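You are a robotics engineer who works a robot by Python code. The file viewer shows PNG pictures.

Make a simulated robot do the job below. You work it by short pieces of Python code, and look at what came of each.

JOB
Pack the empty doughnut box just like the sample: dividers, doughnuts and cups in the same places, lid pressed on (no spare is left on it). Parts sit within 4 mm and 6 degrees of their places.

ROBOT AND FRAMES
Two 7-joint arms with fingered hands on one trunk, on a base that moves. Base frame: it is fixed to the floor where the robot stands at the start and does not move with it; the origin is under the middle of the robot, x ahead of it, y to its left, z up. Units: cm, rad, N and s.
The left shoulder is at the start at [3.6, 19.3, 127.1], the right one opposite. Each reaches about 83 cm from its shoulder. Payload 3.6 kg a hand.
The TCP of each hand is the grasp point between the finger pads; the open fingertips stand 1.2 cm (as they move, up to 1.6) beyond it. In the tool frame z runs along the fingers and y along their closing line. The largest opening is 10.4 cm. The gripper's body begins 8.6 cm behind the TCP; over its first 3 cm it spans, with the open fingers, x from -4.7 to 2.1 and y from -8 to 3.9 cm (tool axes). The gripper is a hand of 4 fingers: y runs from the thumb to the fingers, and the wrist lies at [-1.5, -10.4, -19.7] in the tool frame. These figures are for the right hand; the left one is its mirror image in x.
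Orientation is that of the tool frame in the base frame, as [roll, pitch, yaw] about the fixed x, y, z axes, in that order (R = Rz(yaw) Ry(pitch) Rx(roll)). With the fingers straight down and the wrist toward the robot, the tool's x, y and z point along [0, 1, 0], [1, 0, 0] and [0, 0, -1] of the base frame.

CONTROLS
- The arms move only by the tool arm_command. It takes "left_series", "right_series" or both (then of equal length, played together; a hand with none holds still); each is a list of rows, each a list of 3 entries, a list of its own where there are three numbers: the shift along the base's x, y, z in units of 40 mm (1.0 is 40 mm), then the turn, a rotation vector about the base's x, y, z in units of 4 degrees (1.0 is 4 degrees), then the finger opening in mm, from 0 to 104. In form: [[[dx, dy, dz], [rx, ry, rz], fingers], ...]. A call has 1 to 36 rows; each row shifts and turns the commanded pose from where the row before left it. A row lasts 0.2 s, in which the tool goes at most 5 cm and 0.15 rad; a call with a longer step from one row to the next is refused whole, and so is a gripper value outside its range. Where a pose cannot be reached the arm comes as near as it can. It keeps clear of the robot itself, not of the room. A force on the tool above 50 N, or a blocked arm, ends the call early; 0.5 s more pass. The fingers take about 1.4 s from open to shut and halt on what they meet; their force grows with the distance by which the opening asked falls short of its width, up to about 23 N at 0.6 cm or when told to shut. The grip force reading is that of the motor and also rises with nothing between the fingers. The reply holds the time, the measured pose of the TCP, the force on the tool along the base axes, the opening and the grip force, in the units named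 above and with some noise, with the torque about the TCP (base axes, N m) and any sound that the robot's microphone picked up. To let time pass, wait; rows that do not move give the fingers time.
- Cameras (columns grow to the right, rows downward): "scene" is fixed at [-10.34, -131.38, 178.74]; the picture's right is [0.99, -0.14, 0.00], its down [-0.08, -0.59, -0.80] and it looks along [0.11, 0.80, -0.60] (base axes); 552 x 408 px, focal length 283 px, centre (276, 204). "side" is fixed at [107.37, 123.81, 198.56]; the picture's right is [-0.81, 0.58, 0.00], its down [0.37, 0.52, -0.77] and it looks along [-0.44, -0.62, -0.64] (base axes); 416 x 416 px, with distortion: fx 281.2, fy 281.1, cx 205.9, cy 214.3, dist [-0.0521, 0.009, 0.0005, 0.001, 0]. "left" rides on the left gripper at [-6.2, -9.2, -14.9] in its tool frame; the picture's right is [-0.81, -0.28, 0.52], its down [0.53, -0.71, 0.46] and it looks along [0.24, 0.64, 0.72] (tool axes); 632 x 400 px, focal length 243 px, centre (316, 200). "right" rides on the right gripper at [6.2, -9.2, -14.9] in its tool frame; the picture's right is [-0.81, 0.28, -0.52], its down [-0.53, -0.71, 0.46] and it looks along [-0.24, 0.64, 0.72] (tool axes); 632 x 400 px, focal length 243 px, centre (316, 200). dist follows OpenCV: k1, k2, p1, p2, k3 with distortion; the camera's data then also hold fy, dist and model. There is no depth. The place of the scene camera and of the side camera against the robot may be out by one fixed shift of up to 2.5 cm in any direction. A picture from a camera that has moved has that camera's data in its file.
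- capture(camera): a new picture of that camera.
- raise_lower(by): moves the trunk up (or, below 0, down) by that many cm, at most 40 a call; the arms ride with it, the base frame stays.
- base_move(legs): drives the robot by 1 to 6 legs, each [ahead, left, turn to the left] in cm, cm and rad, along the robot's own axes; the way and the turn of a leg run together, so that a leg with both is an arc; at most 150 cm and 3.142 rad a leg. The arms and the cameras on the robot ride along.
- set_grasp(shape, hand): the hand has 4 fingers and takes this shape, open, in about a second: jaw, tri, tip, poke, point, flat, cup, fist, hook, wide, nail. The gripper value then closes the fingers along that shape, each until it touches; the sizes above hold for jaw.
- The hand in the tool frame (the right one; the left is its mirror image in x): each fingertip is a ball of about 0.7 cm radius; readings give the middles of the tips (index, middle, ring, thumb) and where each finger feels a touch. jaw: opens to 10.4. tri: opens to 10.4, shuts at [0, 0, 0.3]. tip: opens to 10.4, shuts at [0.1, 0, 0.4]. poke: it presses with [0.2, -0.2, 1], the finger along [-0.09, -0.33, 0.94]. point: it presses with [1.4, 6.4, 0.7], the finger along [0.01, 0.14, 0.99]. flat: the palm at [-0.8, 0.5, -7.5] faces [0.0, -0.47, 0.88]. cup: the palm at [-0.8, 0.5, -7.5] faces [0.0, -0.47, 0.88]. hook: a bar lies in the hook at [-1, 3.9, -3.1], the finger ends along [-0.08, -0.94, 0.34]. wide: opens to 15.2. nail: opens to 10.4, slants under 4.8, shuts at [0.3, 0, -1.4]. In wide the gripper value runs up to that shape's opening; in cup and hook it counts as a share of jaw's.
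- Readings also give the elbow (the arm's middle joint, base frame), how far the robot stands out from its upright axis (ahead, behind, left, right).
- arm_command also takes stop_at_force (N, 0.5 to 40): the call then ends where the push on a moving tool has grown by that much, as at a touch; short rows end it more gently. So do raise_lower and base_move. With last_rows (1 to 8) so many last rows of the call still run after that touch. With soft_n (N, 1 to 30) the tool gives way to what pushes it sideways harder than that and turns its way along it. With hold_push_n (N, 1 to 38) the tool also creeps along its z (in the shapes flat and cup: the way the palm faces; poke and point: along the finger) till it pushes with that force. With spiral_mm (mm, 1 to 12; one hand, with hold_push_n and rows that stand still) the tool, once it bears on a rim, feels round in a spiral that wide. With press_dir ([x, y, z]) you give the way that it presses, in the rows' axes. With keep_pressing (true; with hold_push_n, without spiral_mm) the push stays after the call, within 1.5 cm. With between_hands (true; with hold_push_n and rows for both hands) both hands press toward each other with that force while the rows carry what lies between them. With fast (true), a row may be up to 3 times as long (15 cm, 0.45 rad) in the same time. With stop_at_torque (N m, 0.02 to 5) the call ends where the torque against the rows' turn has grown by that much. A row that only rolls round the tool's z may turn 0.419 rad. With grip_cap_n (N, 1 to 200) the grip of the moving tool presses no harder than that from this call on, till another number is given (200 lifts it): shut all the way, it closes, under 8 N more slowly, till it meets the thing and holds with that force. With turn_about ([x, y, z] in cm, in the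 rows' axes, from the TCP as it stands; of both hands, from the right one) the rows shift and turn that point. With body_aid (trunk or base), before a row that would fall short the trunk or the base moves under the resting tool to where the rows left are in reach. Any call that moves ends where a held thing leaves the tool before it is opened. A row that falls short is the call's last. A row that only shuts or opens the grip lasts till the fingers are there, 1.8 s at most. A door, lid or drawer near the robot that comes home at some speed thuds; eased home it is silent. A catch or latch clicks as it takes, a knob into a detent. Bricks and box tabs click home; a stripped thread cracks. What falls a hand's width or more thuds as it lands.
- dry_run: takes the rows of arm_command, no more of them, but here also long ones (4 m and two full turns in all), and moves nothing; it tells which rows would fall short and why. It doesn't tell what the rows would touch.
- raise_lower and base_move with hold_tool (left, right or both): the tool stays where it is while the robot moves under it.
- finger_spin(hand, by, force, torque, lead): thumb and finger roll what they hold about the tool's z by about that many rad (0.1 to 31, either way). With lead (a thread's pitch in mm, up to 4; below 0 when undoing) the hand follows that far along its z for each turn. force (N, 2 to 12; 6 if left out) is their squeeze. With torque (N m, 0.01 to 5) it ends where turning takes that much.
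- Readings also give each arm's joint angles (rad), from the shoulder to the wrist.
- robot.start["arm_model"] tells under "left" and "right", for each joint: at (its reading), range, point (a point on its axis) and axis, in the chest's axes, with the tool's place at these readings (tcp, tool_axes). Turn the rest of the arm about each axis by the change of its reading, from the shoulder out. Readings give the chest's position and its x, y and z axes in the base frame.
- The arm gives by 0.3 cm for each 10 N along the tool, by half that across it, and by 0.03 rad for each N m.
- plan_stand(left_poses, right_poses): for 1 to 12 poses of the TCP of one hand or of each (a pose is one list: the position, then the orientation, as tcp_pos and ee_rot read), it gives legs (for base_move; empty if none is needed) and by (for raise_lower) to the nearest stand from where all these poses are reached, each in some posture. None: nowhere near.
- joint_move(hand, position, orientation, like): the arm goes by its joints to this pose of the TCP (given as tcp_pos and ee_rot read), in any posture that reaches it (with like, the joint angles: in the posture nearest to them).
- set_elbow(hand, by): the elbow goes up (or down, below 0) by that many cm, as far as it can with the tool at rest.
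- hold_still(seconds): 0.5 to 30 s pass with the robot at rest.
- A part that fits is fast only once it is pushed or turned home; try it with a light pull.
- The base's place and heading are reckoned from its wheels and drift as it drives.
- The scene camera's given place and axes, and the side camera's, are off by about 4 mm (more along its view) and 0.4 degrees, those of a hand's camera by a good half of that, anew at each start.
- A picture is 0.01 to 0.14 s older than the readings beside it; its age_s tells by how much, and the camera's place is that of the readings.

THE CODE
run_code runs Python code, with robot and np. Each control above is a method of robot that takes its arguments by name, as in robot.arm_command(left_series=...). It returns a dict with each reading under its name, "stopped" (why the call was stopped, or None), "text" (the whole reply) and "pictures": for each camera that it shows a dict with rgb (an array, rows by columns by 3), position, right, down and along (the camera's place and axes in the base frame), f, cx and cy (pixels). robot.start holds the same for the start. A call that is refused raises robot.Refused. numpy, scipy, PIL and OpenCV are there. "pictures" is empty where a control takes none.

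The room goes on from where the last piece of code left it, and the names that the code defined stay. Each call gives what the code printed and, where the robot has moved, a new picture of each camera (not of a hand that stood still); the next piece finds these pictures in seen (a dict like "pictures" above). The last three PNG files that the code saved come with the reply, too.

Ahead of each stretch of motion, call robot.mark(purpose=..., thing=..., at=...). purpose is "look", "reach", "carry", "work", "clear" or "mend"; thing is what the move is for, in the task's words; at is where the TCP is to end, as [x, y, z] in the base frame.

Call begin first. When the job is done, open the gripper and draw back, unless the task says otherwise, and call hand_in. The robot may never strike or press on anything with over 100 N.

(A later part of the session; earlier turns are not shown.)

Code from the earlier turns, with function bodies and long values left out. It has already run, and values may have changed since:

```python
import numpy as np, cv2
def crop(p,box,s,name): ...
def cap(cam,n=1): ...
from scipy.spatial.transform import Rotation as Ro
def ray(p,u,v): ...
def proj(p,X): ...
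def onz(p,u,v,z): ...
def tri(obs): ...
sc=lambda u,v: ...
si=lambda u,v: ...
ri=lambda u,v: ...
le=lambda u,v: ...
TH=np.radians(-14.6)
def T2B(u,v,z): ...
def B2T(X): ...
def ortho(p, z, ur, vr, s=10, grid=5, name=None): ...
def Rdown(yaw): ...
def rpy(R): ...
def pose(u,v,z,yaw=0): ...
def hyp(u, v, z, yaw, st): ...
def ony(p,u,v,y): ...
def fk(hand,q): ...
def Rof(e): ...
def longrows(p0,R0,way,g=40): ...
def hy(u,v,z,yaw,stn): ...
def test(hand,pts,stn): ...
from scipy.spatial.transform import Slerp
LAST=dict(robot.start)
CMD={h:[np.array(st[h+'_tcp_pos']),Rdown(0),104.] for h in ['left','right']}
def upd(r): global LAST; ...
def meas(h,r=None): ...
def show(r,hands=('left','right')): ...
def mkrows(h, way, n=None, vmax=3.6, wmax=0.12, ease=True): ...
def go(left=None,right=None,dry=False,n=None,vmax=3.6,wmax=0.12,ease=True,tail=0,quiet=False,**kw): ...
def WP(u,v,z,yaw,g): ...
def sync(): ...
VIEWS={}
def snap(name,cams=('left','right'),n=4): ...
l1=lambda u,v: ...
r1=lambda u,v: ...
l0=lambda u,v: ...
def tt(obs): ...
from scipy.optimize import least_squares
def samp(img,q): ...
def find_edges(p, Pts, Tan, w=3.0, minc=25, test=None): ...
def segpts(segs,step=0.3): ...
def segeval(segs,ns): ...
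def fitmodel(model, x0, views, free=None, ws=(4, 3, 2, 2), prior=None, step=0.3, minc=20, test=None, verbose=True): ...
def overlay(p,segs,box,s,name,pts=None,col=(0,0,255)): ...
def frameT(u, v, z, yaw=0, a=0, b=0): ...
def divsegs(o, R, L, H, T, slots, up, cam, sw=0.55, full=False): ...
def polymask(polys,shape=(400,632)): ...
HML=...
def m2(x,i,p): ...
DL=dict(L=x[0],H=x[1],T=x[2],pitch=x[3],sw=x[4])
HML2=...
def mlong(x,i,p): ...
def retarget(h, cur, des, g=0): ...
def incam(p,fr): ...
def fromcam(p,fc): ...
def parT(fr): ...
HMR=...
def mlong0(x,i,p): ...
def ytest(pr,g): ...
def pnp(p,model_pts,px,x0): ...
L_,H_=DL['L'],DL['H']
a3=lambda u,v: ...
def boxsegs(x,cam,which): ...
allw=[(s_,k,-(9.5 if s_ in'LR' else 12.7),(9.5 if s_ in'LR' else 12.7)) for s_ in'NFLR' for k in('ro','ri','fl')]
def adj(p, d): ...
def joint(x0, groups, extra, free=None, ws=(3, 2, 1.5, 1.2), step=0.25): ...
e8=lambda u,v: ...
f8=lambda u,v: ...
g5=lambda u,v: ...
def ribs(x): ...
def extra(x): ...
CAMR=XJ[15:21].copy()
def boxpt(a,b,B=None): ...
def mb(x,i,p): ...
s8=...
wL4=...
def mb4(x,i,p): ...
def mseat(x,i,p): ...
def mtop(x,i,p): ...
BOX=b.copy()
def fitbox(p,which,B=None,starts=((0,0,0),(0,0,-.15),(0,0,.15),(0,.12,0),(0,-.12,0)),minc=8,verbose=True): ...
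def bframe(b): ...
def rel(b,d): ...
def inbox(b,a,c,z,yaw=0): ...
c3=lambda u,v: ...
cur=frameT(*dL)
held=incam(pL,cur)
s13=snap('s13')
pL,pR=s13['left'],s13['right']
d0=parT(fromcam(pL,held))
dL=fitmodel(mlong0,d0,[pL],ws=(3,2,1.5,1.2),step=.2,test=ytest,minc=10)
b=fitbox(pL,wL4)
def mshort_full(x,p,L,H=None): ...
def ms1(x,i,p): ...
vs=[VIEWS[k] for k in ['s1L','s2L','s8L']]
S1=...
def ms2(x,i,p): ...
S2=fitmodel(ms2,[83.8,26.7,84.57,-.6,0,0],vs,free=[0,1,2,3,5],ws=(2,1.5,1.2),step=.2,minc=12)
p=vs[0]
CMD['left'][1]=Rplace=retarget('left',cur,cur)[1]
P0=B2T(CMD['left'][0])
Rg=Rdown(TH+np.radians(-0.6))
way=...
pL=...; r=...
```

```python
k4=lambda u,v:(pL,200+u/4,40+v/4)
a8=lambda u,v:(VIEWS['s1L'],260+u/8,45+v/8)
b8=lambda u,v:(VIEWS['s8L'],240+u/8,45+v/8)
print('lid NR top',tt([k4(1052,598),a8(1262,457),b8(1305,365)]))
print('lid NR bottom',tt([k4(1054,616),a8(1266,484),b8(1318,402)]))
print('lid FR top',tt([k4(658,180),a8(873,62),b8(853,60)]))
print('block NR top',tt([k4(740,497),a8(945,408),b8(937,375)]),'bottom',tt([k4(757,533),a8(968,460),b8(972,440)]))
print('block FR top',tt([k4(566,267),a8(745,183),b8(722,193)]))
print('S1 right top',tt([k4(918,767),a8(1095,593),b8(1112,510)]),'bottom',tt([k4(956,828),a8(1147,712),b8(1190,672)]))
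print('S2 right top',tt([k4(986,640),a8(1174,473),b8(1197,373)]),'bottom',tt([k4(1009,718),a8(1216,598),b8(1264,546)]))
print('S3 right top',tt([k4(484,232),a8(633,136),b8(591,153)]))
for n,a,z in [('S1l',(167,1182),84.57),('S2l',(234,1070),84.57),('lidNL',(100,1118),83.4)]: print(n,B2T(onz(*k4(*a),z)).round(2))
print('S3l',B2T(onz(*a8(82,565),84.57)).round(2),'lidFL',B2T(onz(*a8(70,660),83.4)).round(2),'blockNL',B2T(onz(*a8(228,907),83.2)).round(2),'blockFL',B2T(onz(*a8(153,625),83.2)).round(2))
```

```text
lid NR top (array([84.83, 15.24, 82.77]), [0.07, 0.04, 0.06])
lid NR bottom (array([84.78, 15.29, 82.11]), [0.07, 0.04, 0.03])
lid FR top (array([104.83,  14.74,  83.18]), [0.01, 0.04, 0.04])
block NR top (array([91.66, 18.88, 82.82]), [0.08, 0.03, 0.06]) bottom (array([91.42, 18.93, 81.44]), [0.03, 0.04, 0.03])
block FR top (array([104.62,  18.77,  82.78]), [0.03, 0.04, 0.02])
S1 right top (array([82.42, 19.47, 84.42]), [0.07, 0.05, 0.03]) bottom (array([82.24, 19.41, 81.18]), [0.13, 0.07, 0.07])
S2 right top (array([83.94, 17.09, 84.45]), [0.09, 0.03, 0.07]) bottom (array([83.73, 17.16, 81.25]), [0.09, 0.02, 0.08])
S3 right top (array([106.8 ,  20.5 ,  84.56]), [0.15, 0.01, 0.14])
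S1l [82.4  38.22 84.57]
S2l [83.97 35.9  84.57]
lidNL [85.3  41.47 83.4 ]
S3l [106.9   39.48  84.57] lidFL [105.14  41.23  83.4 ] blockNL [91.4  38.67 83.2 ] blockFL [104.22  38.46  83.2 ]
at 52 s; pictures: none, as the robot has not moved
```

```python
def Rcam(p):
    Rc=np.stack([p['right'],p['down'],p['along']],1);u_,_,vt=np.linalg.svd(Rc);return u_@vt
MOUNT={}
for h,c in(('left','L'),('right','R')):
    A=[];Rs=[]
    for k,p in VIEWS.items():
        if k.endswith(c) and 'tcp' in p:
            t,R=p['tcp'];A.append(R.T@(p['position']-t));Rs.append(R.T@Rcam(p))
    print(h,np.mean(A,0).round(3),np.std(A,0).round(3),len(A));MOUNT[h]=(np.mean(A,0),Ro.from_matrix(Rs).mean().as_matrix())
    print(np.degrees((Ro.from_matrix(Rs)*Ro.from_matrix(MOUNT[h][1]).inv()).as_rotvec()).std(0))
def toolof(h,p):
    R=Rcam(p)@MOUNT[h][1].T;return p['position']-R@MOUNT[h][0],R
for k,d in [('s3L',[63.416,29.258,84.611,-0.42,0.211,3.029]),('s4L',[75.949,-26.582,90.135,1.466,0.83,1.039]),('s5L',[75.873,-26.514,88.319,-1.564,-0.053,0.816]),('s10L',[69.465,-26.269,88.917,-5.209,-1.294,3.825]),('s12L',[69.345,-26.384,87.22,-0.878,0.036,-0.015])]:
    t,R=toolof('left',VIEWS[k]);o,Rd=frameT(*d)
    n=R.T@Rd[:,0];oo=R.T@(o-t);y=(n@oo-n[2]*.33)/n[1];tp=np.array(VIEWS[k]['tips'])
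    print(k,'plate y at tips',y.round(3),'tips mid',((tp[0,1]+tp[1,1])/4+tp[3,1]/2).round(3),'n',n.round(3))
t,R=toolof('left',pL);print('tcp by cam',B2T(t).round(2),'cmd',B2T(CMD['left'][0]).round(2))
def mtopn(x,p,L=19.0,lo=-9.2,hi=-0.5):
    o,R=frameT(*x);X=lambda a,b,c:o+R@np.array([a,b,c])
    return [(X(-.16,lo,0),X(-.16,hi,0)),(X(.16,lo,0),X(.16,hi,0)),(X(-.16,-L/2,-.3),X(-.16,-L/2,-3))]
def mS1(x,i,p):
    o,R=frameT(*x[:6]);X=lambda a,b,c:o+R@np.array([a,b,c]);L=x[6]
    return mtopn(x[:6],p,L,hi=-5)+[(X(-.16,-6.5,-3.35),X(-.16,-3.6,-3.35)),(X(-.16,-2.8,-3.35),X(-.16,2.8,-3.35)),(X(-.16,L/2,-.3),X(-.16,L/2,-3)),(X(.16,7.5,0),X(.16,9.2,0))]
def mS2(x,i,p):
    o,R=frameT(*x[:6]);X=lambda a,b,c:o+R@np.array([a,b,c])
    return mtopn(x[:6],p,x[6],hi=-1)+[(X(-.16,-9.3,-3.35),X(-.16,-8,-3.35))]
S1=fitmodel(mS1,[82.37,28.9,84.5,-.6,0,0,19.0],[pL],free=[0,1,3,5,6],ws=(1.5,1.2,1),step=.15,minc=12);print(S1.round(3))
S2=fitmodel(mS2,[83.92,26.55,84.5,-.6,0,0,S1[6]],[pL],free=[0,1,3,5],ws=(1.5,1.2,1),step=.15,minc=12);print(S2.round(3))
overlay(pL,mS1(S1,0,pL)+mS2(S2,0,pL),(230,180,470,350),6,'a.png')
```

```text
left [ -6.118  -9.294 -14.972] [0.094 0.059 0.082] 15
[0.08579377 0.07875284 0.08012709]
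right [  6.323  -9.092 -14.934] [0.032 0.011 0.021] 12
[0.03384687 0.02518196 0.00260333]
s3L plate y at tips -0.05 tips mid -0.04 n [0.005 0.999 0.054]
s4L plate y at tips -0.079 tips mid -0.06 n [0.055 0.996 0.071]
s5L plate y at tips -0.081 tips mid -0.095 n [0.047 0.995 0.086]
s10L plate y at tips -0.01 tips mid -0.065 n [-0.034  0.997  0.075]
s12L plate y at tips 0.014 tips mid -0.008 n [-0.014  0.997  0.074]
tcp by cam [84.13 26.69 88.01] cmd [83.9 26.8 88. ]
n 156 med|r| 0.058 inl 1.0 sd [0.005 0.017 0.034 0.1   0.034]
[82.41  28.857 84.5   -0.555  0.     0.043 19.096]
n 134 med|r| 0.09 inl 1.0 sd [0.008 0.008 0.075 0.22 ]
[84.014 26.53  84.5   -0.598  0.     0.053 19.096]
at 52 s; pictures: a.png
```

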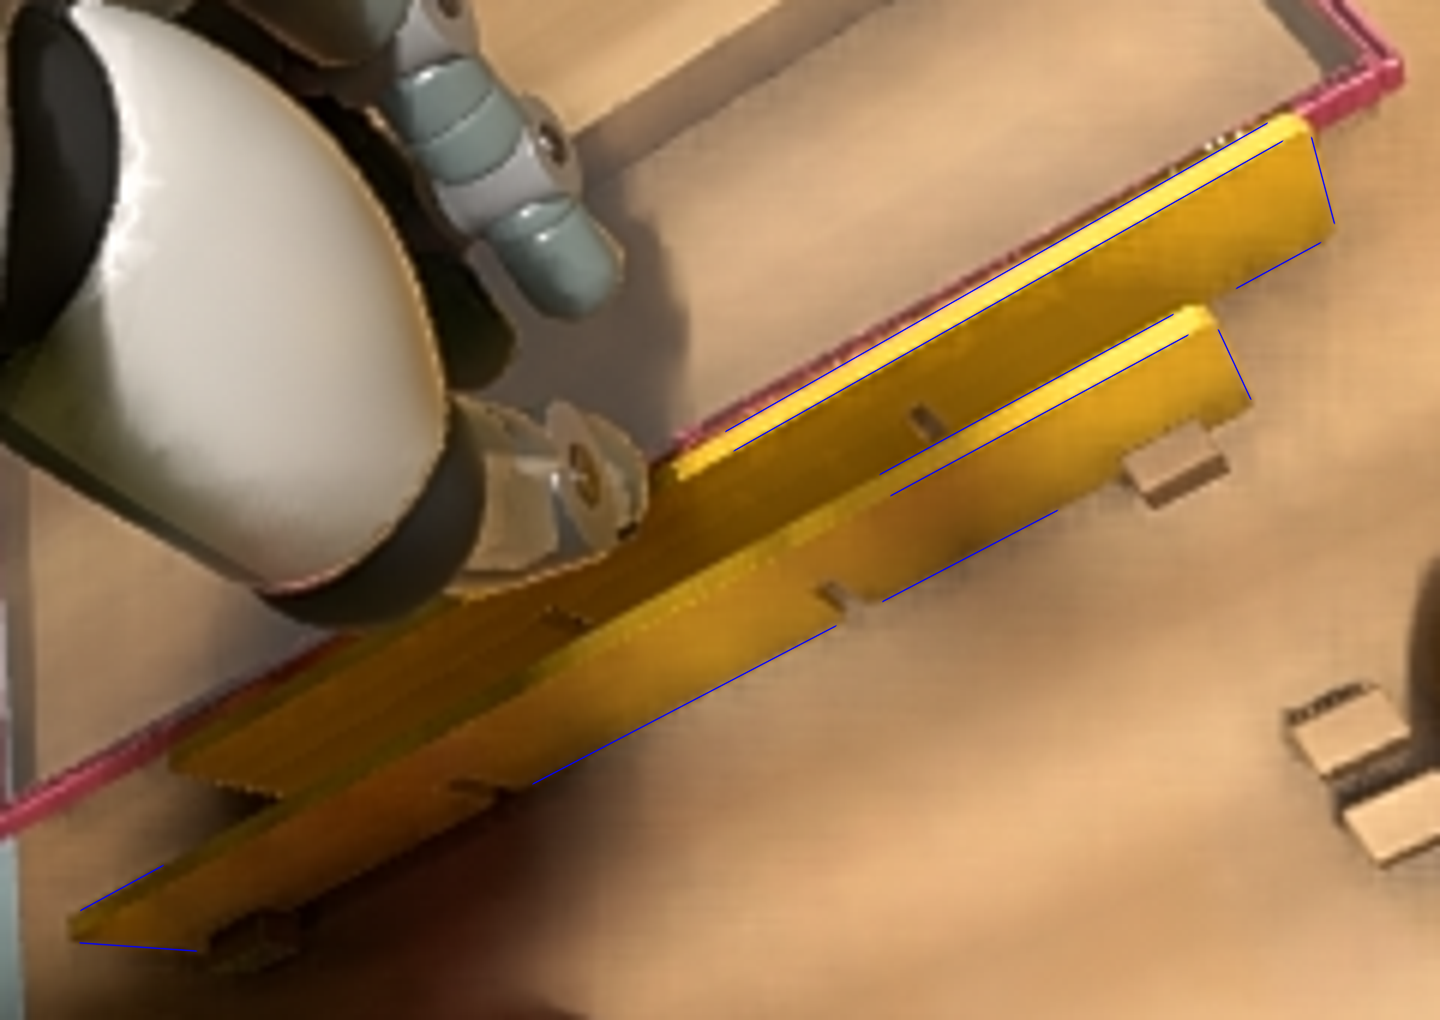

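```python
DS=19.08
t,R=toolof('left',pL)
tips=np.array(LAST['left_fingertips'])
overlay(pL,[],(290,190,350,290),10,'b.png',pts=[t+R@a for a in tips[[0,1,3]]])
off=CMD['left'][0]-t
Rg=Rdown(TH+np.radians(-0.6))
r=go([(T2B(84.38,26.55,86.0)+off,Rg,6)],n=4,quiet=True)
print(r['left_fingertips'],r['left_grip_width'])
r=go([(T2B(84.38,26.55,84.2)+off,Rg,6)],n=5,ease=False,stop_at_force=3);print(r['left_fingertips'])
s15=snap('s15');pL=s15['left'];pL['mask']=HML2
t,R=toolof('left',pL);print('tcp by cam',B2T(t).round(2))
overlay(pL,mS1(S1,0,pL)+mS2(S2,0,pL),(210,130,510,350),5,'a.png')
```

```text
[[-0.93, 0.94, 0.37], [0.99, 1.03, 0.39], [2.51, -0.72, -5.62], [0.05, -1.19, 0.28]] 0.67
t 54.2 stopped: None
  left T [84.2  26.68 84.22] yaw -0.69 zax [ 0.001 -0.002 -1.   ] F [ 0.3 -0.3 -0.2] M [ 0.02 -0.    0.03] w 0.64 gf 0.1
  | left joints allow a turn about the tool's z of: [0.175, -2.269]
  | stops so far: 1
[[-0.93, 0.94, 0.37], [0.99, 1.03, 0.39], [2.51, -0.72, -5.62], [0.05, -1.19, 0.28]]
tcp by cam [84.31 26.84 84.2 ]
at 54 s; pictures: scene, left, side, b.png, a.png
```

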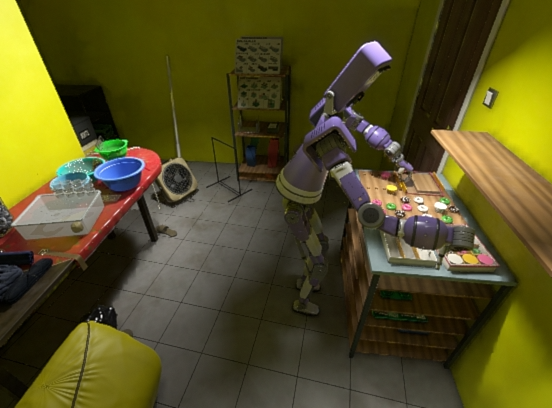

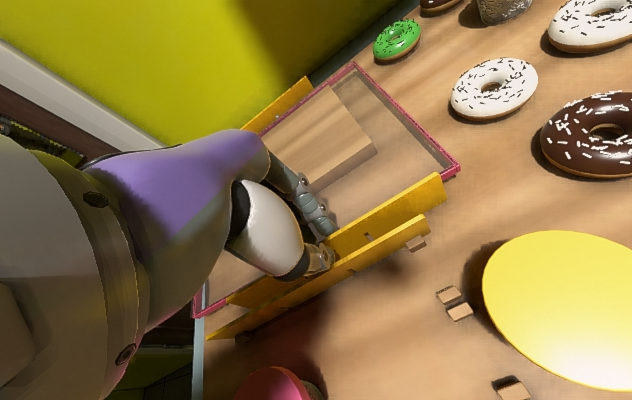

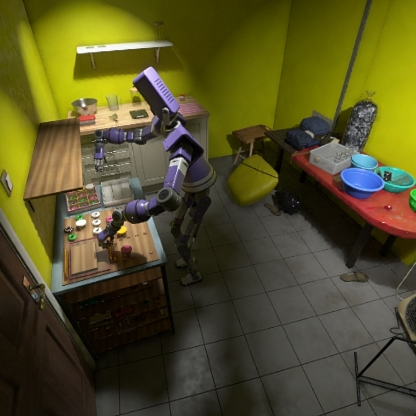

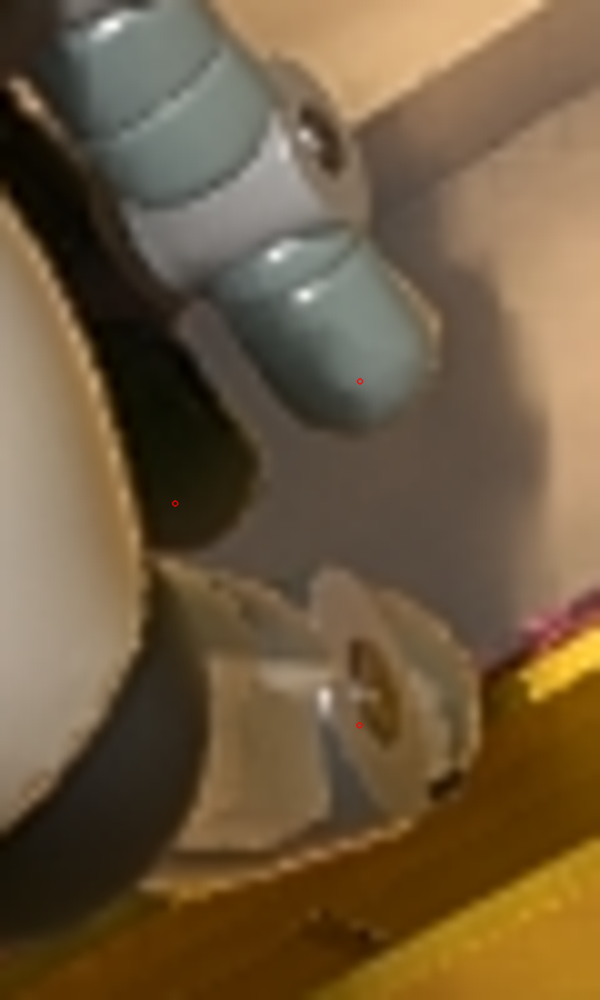

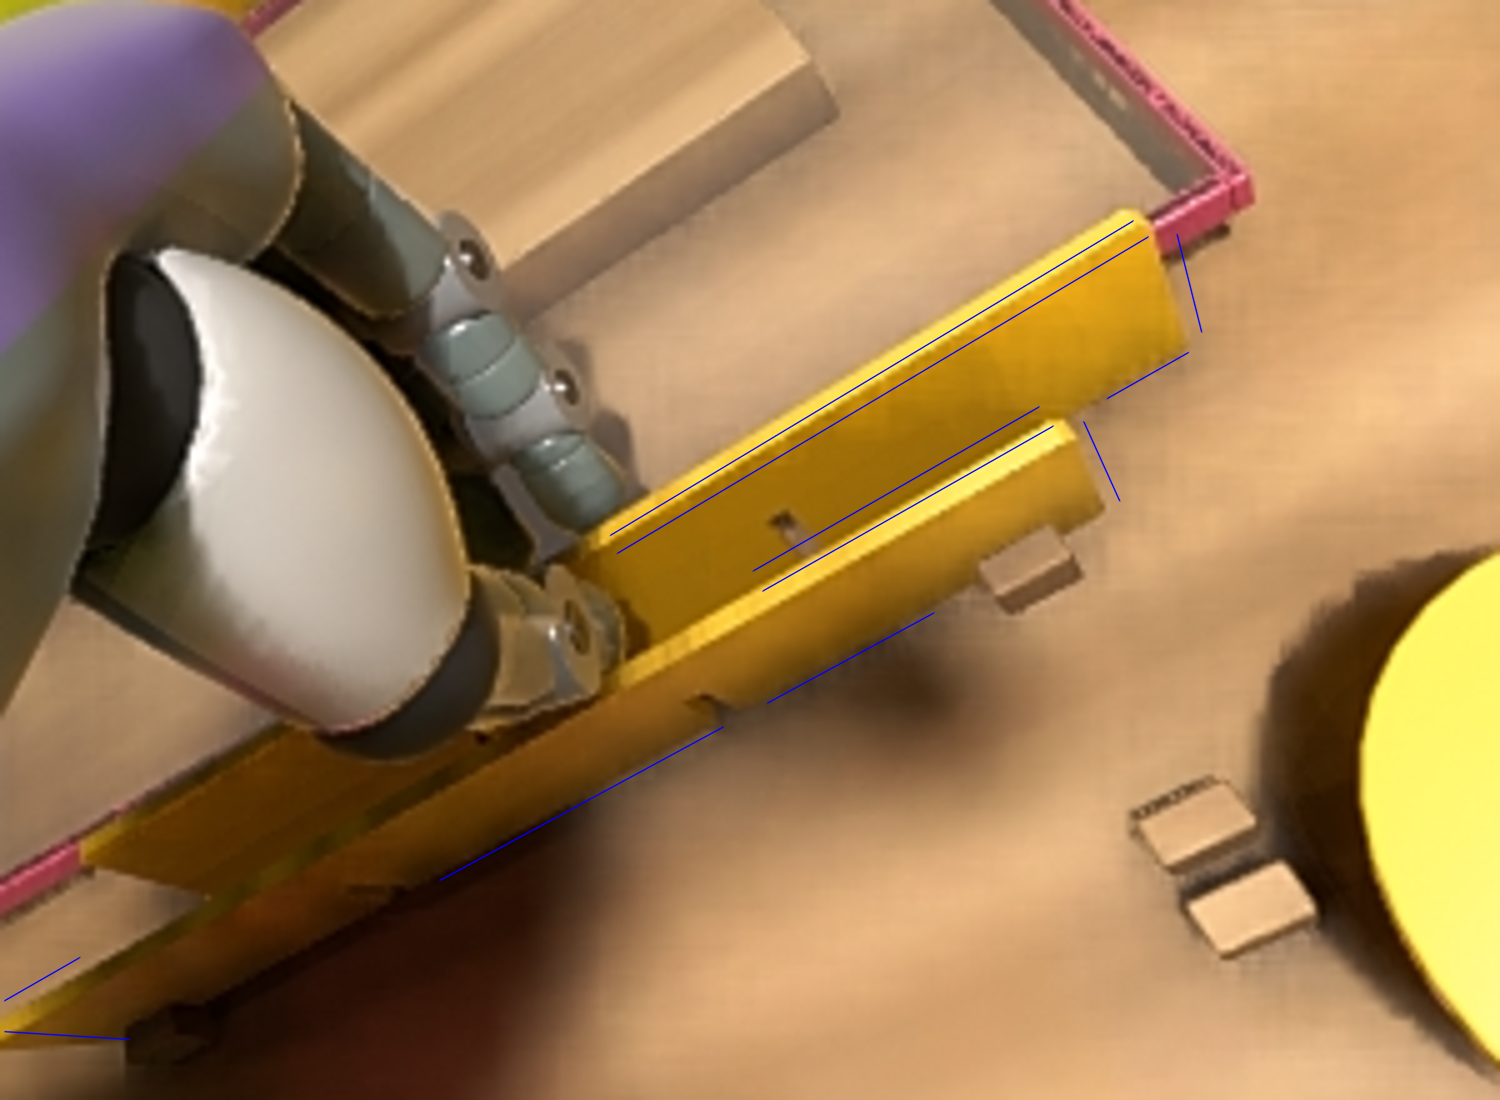

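```python
r=upd(robot.arm_command(left_series=[[[0,0,0],[0,0,0],0]],grip_cap_n=15));CMD['left'][2]=0;show(r,['left']);print(r['left_fingertips'])
s16=snap('s16',('left',));pL=s16['left'];pL['mask']=HML2
def mshort(x,i,p): return divsegs(*frameT(*x),DS,DL['H'],DL['T'],[-DL['pitch']/2,DL['pitch']/2],False,p['position'],DL['sw'],full=False)
crop(pL,(190,130,510,350),5,'a.png')
```

```text
t 55.4 stopped: None
  left T [84.33 26.84 84.22] yaw -0.57 zax [ 0.001 -0.002 -1.   ] F [0.8 0.1 0.3] M [ 0.04 -0.03  0.05] w 0.02 gf 15.4
  | left_touch: [[-0.95, 0.2, 0.34], [0.84, 0.12, 0.29], -, [0.01, -0.13, 0.29]]
  | left joints allow a turn about the tool's z of: [0.175, -2.269]
  | stops so far: 1
[[-0.84, 0.55, 0.4], [0.78, 0.62, 0.39], [2.56, -0.71, -5.9], [-0.06, -0.75, 0.16]]
at 55 s; pictures: scene, left, side, a.png
```

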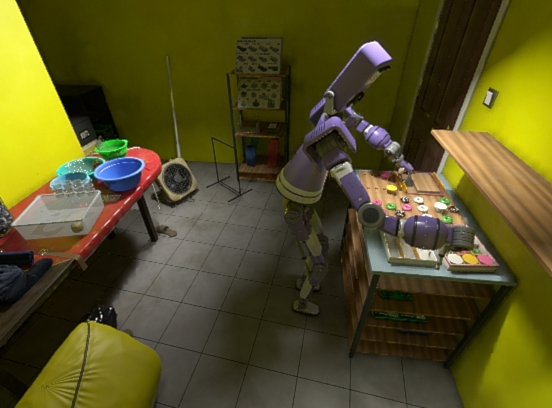

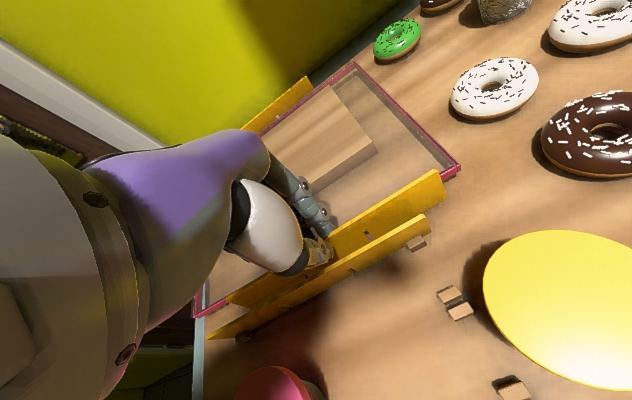

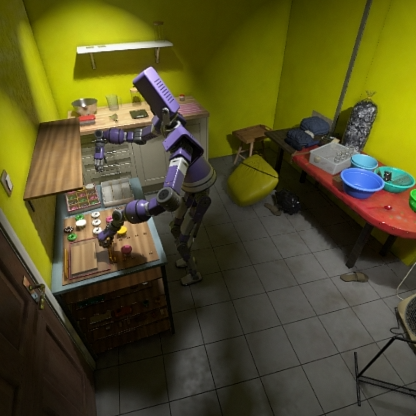

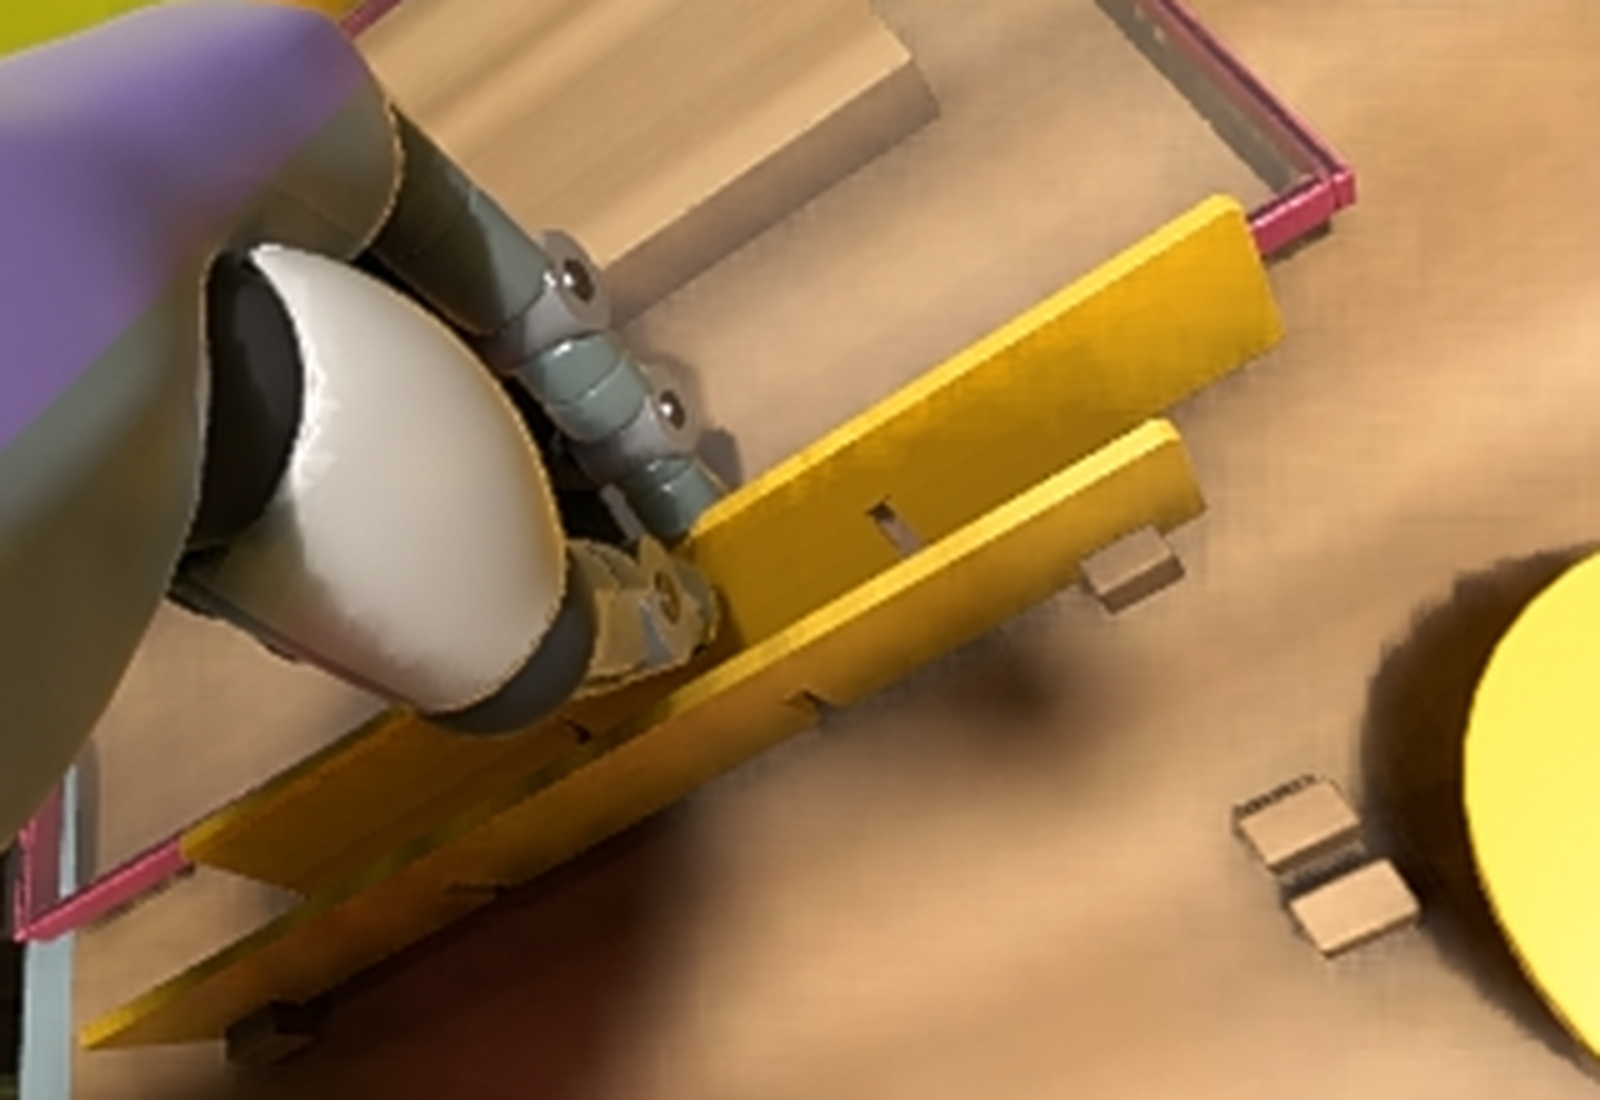

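```python
c5=lambda u,v:(190+u/5,130+v/5)
xi,e=pnp(pL,[(-.15,-DS/2,0),(-.15,-DS/2,-H_),(-.15,DS/2,0),(-.15,DS/2,-H_),(-.15,-DL['pitch']/2,-H_/2)],[c5(1242,208),c5(1286,338),c5(181,861),c5(308,898),c5(877,508)],[84.3,26.7,84.5,-.6,0,4]);print(xi.round(2),e)
cur=frameT(*xi);held=incam(pL,cur)
BOX[:4]=[72.62,-26.47,84.62,-0.9]
end=retarget('left',cur,inbox(BOX,0,-6.456,4.3,-90))
R0=CMD['left'][1];G=B2T(CMD['left'][0]);E=B2T(end[0]);print(E)
sl=Slerp([0,1],Ro.from_matrix([R0,end[1]]));Rs=lambda f:sl(f).as_matrix()
way=[(T2B(G[0]-.1,G[1],86.3),R0,0),(T2B(G[0]-.2,G[1],88.8),R0,0),(T2B(82,20,91),Rs(.15),0),(T2B(77,-2,91),Rs(.55),0),(T2B(73,-24,90),Rs(.95),0),end]
r=go(way,dry=True)
if 'every row' in r['text']:
    robot.mark(purpose='carry',thing='first short divider',at=[float(a) for a in T2B(E[0],E[1],83.8)])
    r=go(way,vmax=3.2)
    s17=snap('s17');pL,pR=s17['left'],s17['right'];pL['mask']=HML2
    d0=parT(fromcam(pL,held));print('pred',d0.round(3))
    overlay(pL,mshort(d0,0,pL)+boxsegs(BOX,0,allw),(190,0,632,400),3,'c.png')
    crop(pR,(95,0,400,260),4,'b.png')
```

```text
[84.31 26.67 84.55  0.29  0.84  3.25] 1.6412658766393804
[ 72.50076963 -32.78695592  88.5502141 ]
23 rows: every row is in reach
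t 61.1 stopped: None
  left T [ 72.51 -32.74  88.59] yaw -91.57 zax [-0.017 -0.052 -0.998] F [-0.7 -0.2 -1. ] M [-0.03 -0.02  0.  ] w 0.06 gf 14.7
  | left_touch: [[-0.85, 0.05, 0.25], [0.85, 0.08, 0.33], -, [0.1, -0.17, 0.2]]
  | left joints allow a turn about the tool's z of: [0.349, -0.175]
  | stops so far: 1
pred [ 72.186 -32.611  88.832 -90.778  -0.205   0.389]
at 61 s; pictures: scene, left, side, c.png, b.png
```

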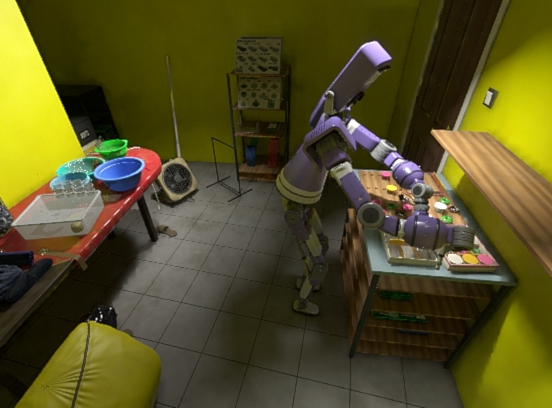

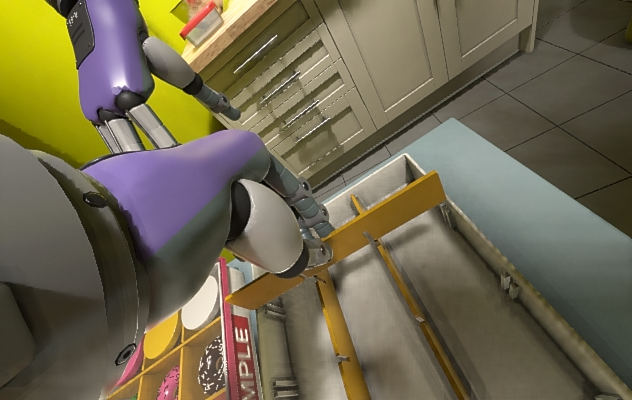

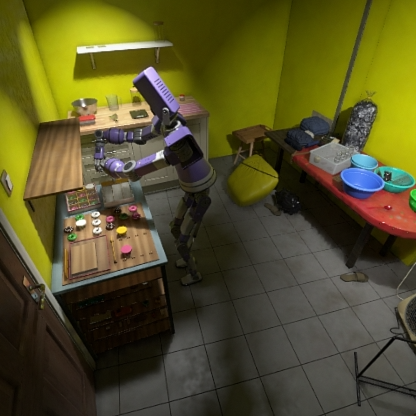

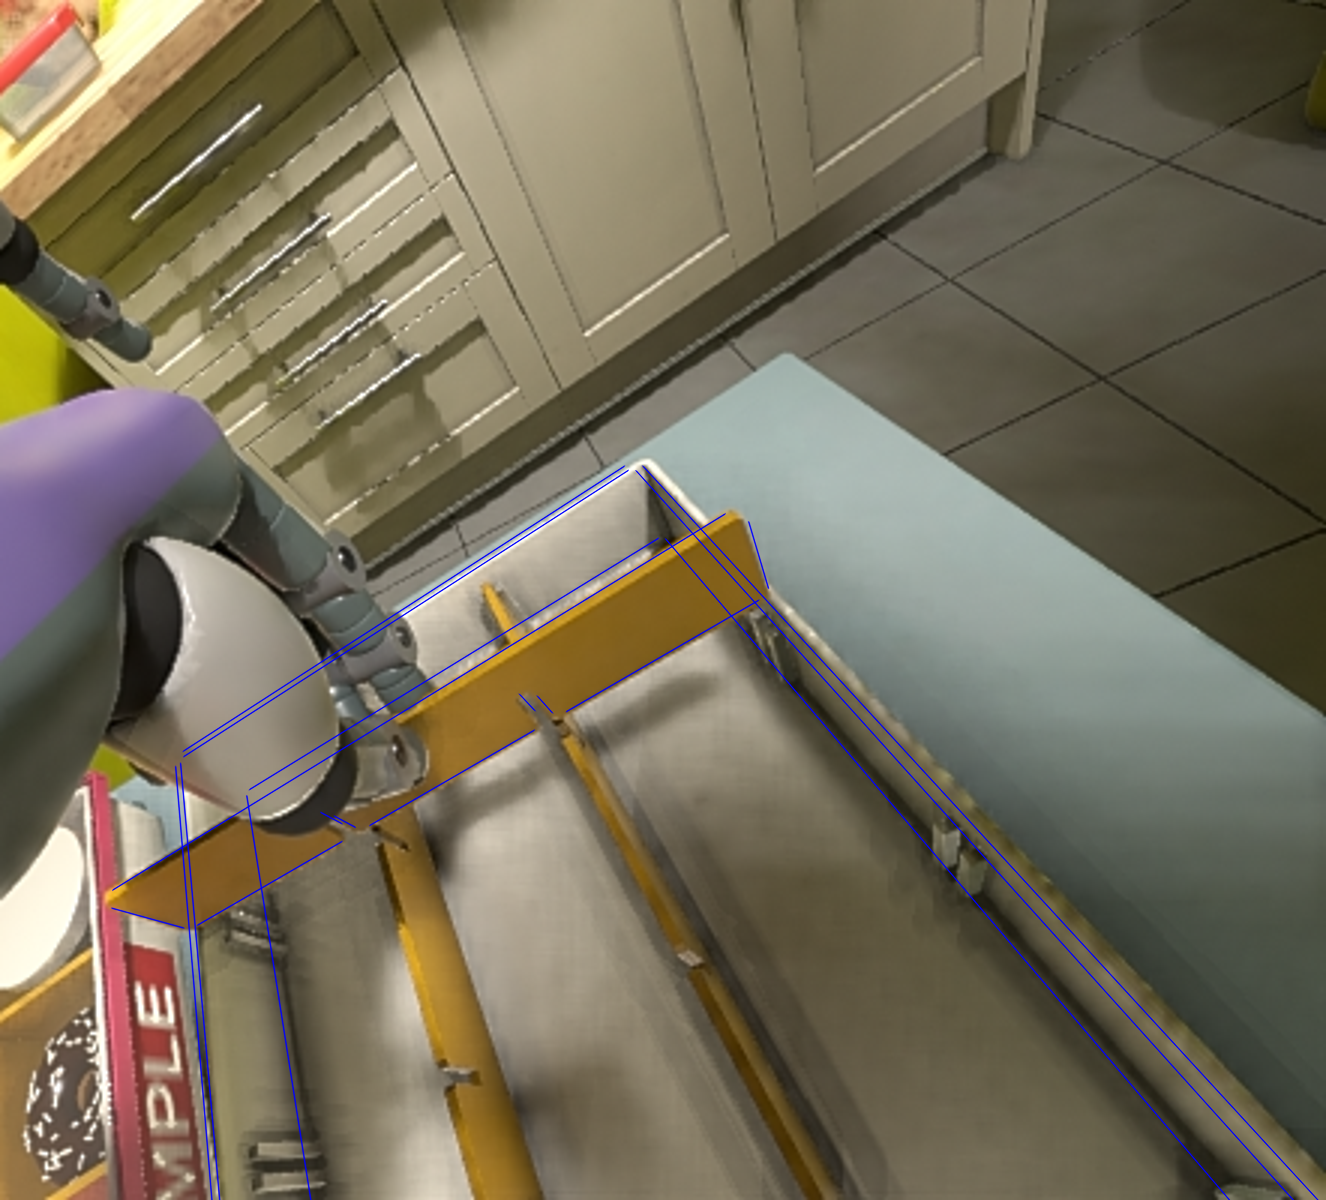

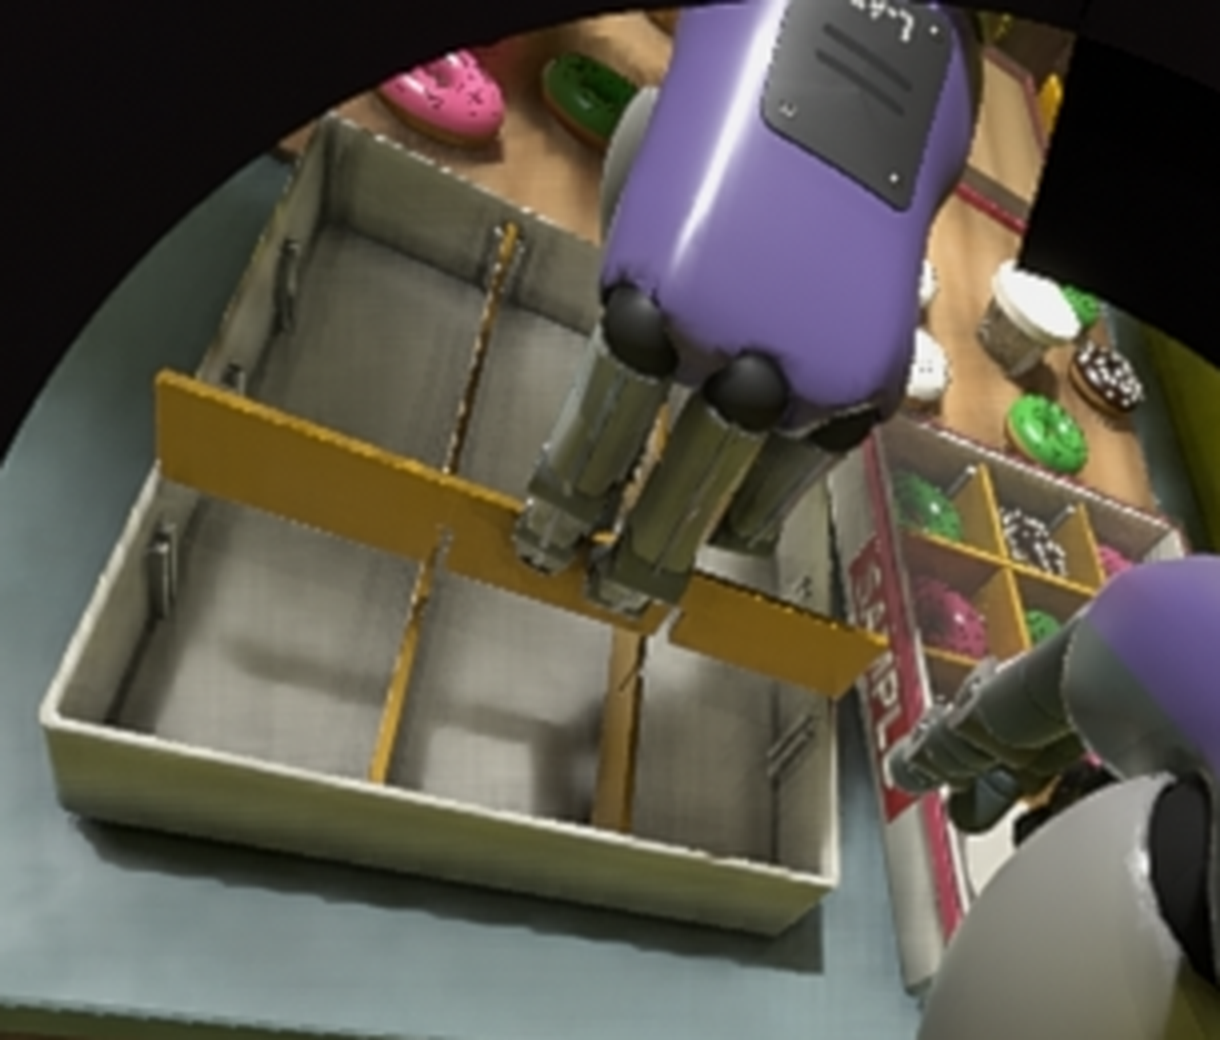

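```python
c3=lambda u,v:(190+u/3,v/3)
W_,Lb_=BOX[4],BOX[5];pt=DL['pitch'];ZT=-0.5
def pnpb(p,mp,px,B=None):
    B=BOX if B is None else B
    def res(x):
        o,R=frameT(*x);return np.r_[(proj(p,o+np.array(mp)@R.T)-np.array(px)).ravel(),x[4:6]*3]
    s=least_squares(res,np.r_[B[:4],0,0]);print('pnp',s.x.round(3),s.fun.round(1));return np.r_[s.x[:4],B[4:9],s.x[4:]]
bi=pnpb(pL,[(-W_/2,-Lb_/2,0),(-pt/2,0,ZT),(pt/2,0,ZT),(pt/2,-pt,ZT),(-pt/2,-12.7,ZT),(W_/2-.45,-.355,-.94),(W_/2-.45,.355,-.94),(-W_/2+.45,-.355,-.94),(-W_/2+.45,.355,-.94)],
 [c3(648,457),c3(686,953),c3(447,1082),c3(379,843),c3(489,586),c3(252,1150),c3(260,1183),c3(945,826),c3(971,856)])
def longin(b,k,ranges,cam,bottom=True):
    o,R=bframe(b);X=lambda a,c,z:o+R@np.array([a,c,z]);a0=k*pt/2;s_=np.sign((R.T@(cam-o))[0]-a0);out=[]
    for f0,f1 in ranges:
        out.append((X(a0-s_*.16,f0,ZT),X(a0-s_*.16,f1,ZT)))
        if bottom: out.append((X(a0+s_*.16,f0,ZT-3.35),X(a0+s_*.16,f1,ZT-3.35)))
    return out
wS=[('R','ro',-9.5,0),('N','ro',-12.7,-10),('N','ri',-12.7,-10),('N','ro',-5,4.5),('F','ro',-5,1.5),('F','fl',-5.5,-1)]
def fitbox2(p,which,b0,lr,minc=8):
    def groups_(x): return None
    g=[(lambda x:p,lambda x,p_:boxsegs(x,0,which),None,minc),(lambda x:p,lambda x,p_:sum([longin(x,k,rg,p['position']) for k,rg in lr],[]),ytest,10)]
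    return joint(b0,g,lambda x:x[9:11]*1.0,free=[0,1,2,3,9,10],ws=(2,1.5,1.2,1.0))
LR=[(-1,[(-5.5,-.5),(.5,4)]),(1,[(-5.5,-.5),(.5,2)])]
b=fitbox2(pL,wS,bi,LR);print('box',b[[0,1,2,3,9,10]].round(3))
dL=fitmodel(mshort,d0,[pL],ws=(3,2,1.5,1.2),step=.15,test=ytest,minc=10);print('L',dL.round(3),'rel',rel(b,dL).round(3))
overlay(pL,mshort(dL,0,pL)+boxsegs(b,0,wS)+sum([longin(b,k,rg,pL['position']) for k,rg in LR],[]),(210,130,632,400),4,'c.png')
pr=adj(pR,CAMR);pr['mask']=HMR|polymask([[(245,0),(340,0),(330,70),(305,130),(268,150),(250,158),(222,140),(222,125),(243,70)]])
wR2=[('R','ro',-9.4,9.4),('R','ri',-9.4,8),('N','ro',-12.6,-5),('N','ri',-12.6,-7),('N','ro',0,12),('F','ro',-12,-7),('L','ro',-9.4,-1),('L','fl',-9,-4.5),('R','bo',-9,9)]
bR=fitbox2(pr,wR2,np.r_[BOX,0,0],[(1,[(-9,-7)])]);print('boxR',bR[[0,1,2,3,9,10]].round(3))
d0r=parT((lambda o,R:(o+R@rel(b,dL)[:3],R@Ro.from_euler('ZXY',rel(b,dL)[3:],degrees=True).as_matrix()))(*bframe(bR)))
dR_=fitmodel(mshort,d0r,[pr],ws=(3,2,1.5,1.2),step=.15,test=ytest,minc=10);print('R',dR_.round(3),'rel',rel(bR,dR_).round(3))
overlay(pr,mshort(dR_,0,pr)+boxsegs(bR,0,wR2),(95,20,330,245),5,'b.png')
```

```text
pnp [ 72.33  -26.36   84.476  -0.834   0.139  -0.139] [-0.4  0.8 -0.1  3.2 -0.4 -2.4 -0.5 -2.  -1.9  0.4  1.4  0.4  0.   0.1  0.3 -0.4  0.7 -0.2  0.4 -0.4]
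[(132, 0.15), (86, 0.07)] extra [ 0.1 -0.8]
box [ 72.257 -26.432  84.602  -0.907   0.136  -0.786]
n 188 med|r| 0.078 inl 0.97 sd [0.01  0.012 0.016 0.079 0.125 0.133]
L [ 72.314 -32.63   88.854 -91.266  -0.911   2.135] rel [  0.214  -6.185   4.264 -90.362  -1.696   1.994]
[(366, 0.12), (3, 1.38)] extra [-0.2  0.3]
boxR [ 72.685 -26.46   84.755  -0.81   -0.203   0.272]
n 214 med|r| 0.068 inl 0.94 sd [0.022 0.103 0.098 0.495 0.52  0.357]
R [ 72.982 -32.474  88.646 -89.193  -3.145   3.133] rel [  0.363  -6.023   3.871 -88.372  -2.867   3.329]
at 61 s; pictures: c.png, b.png
```

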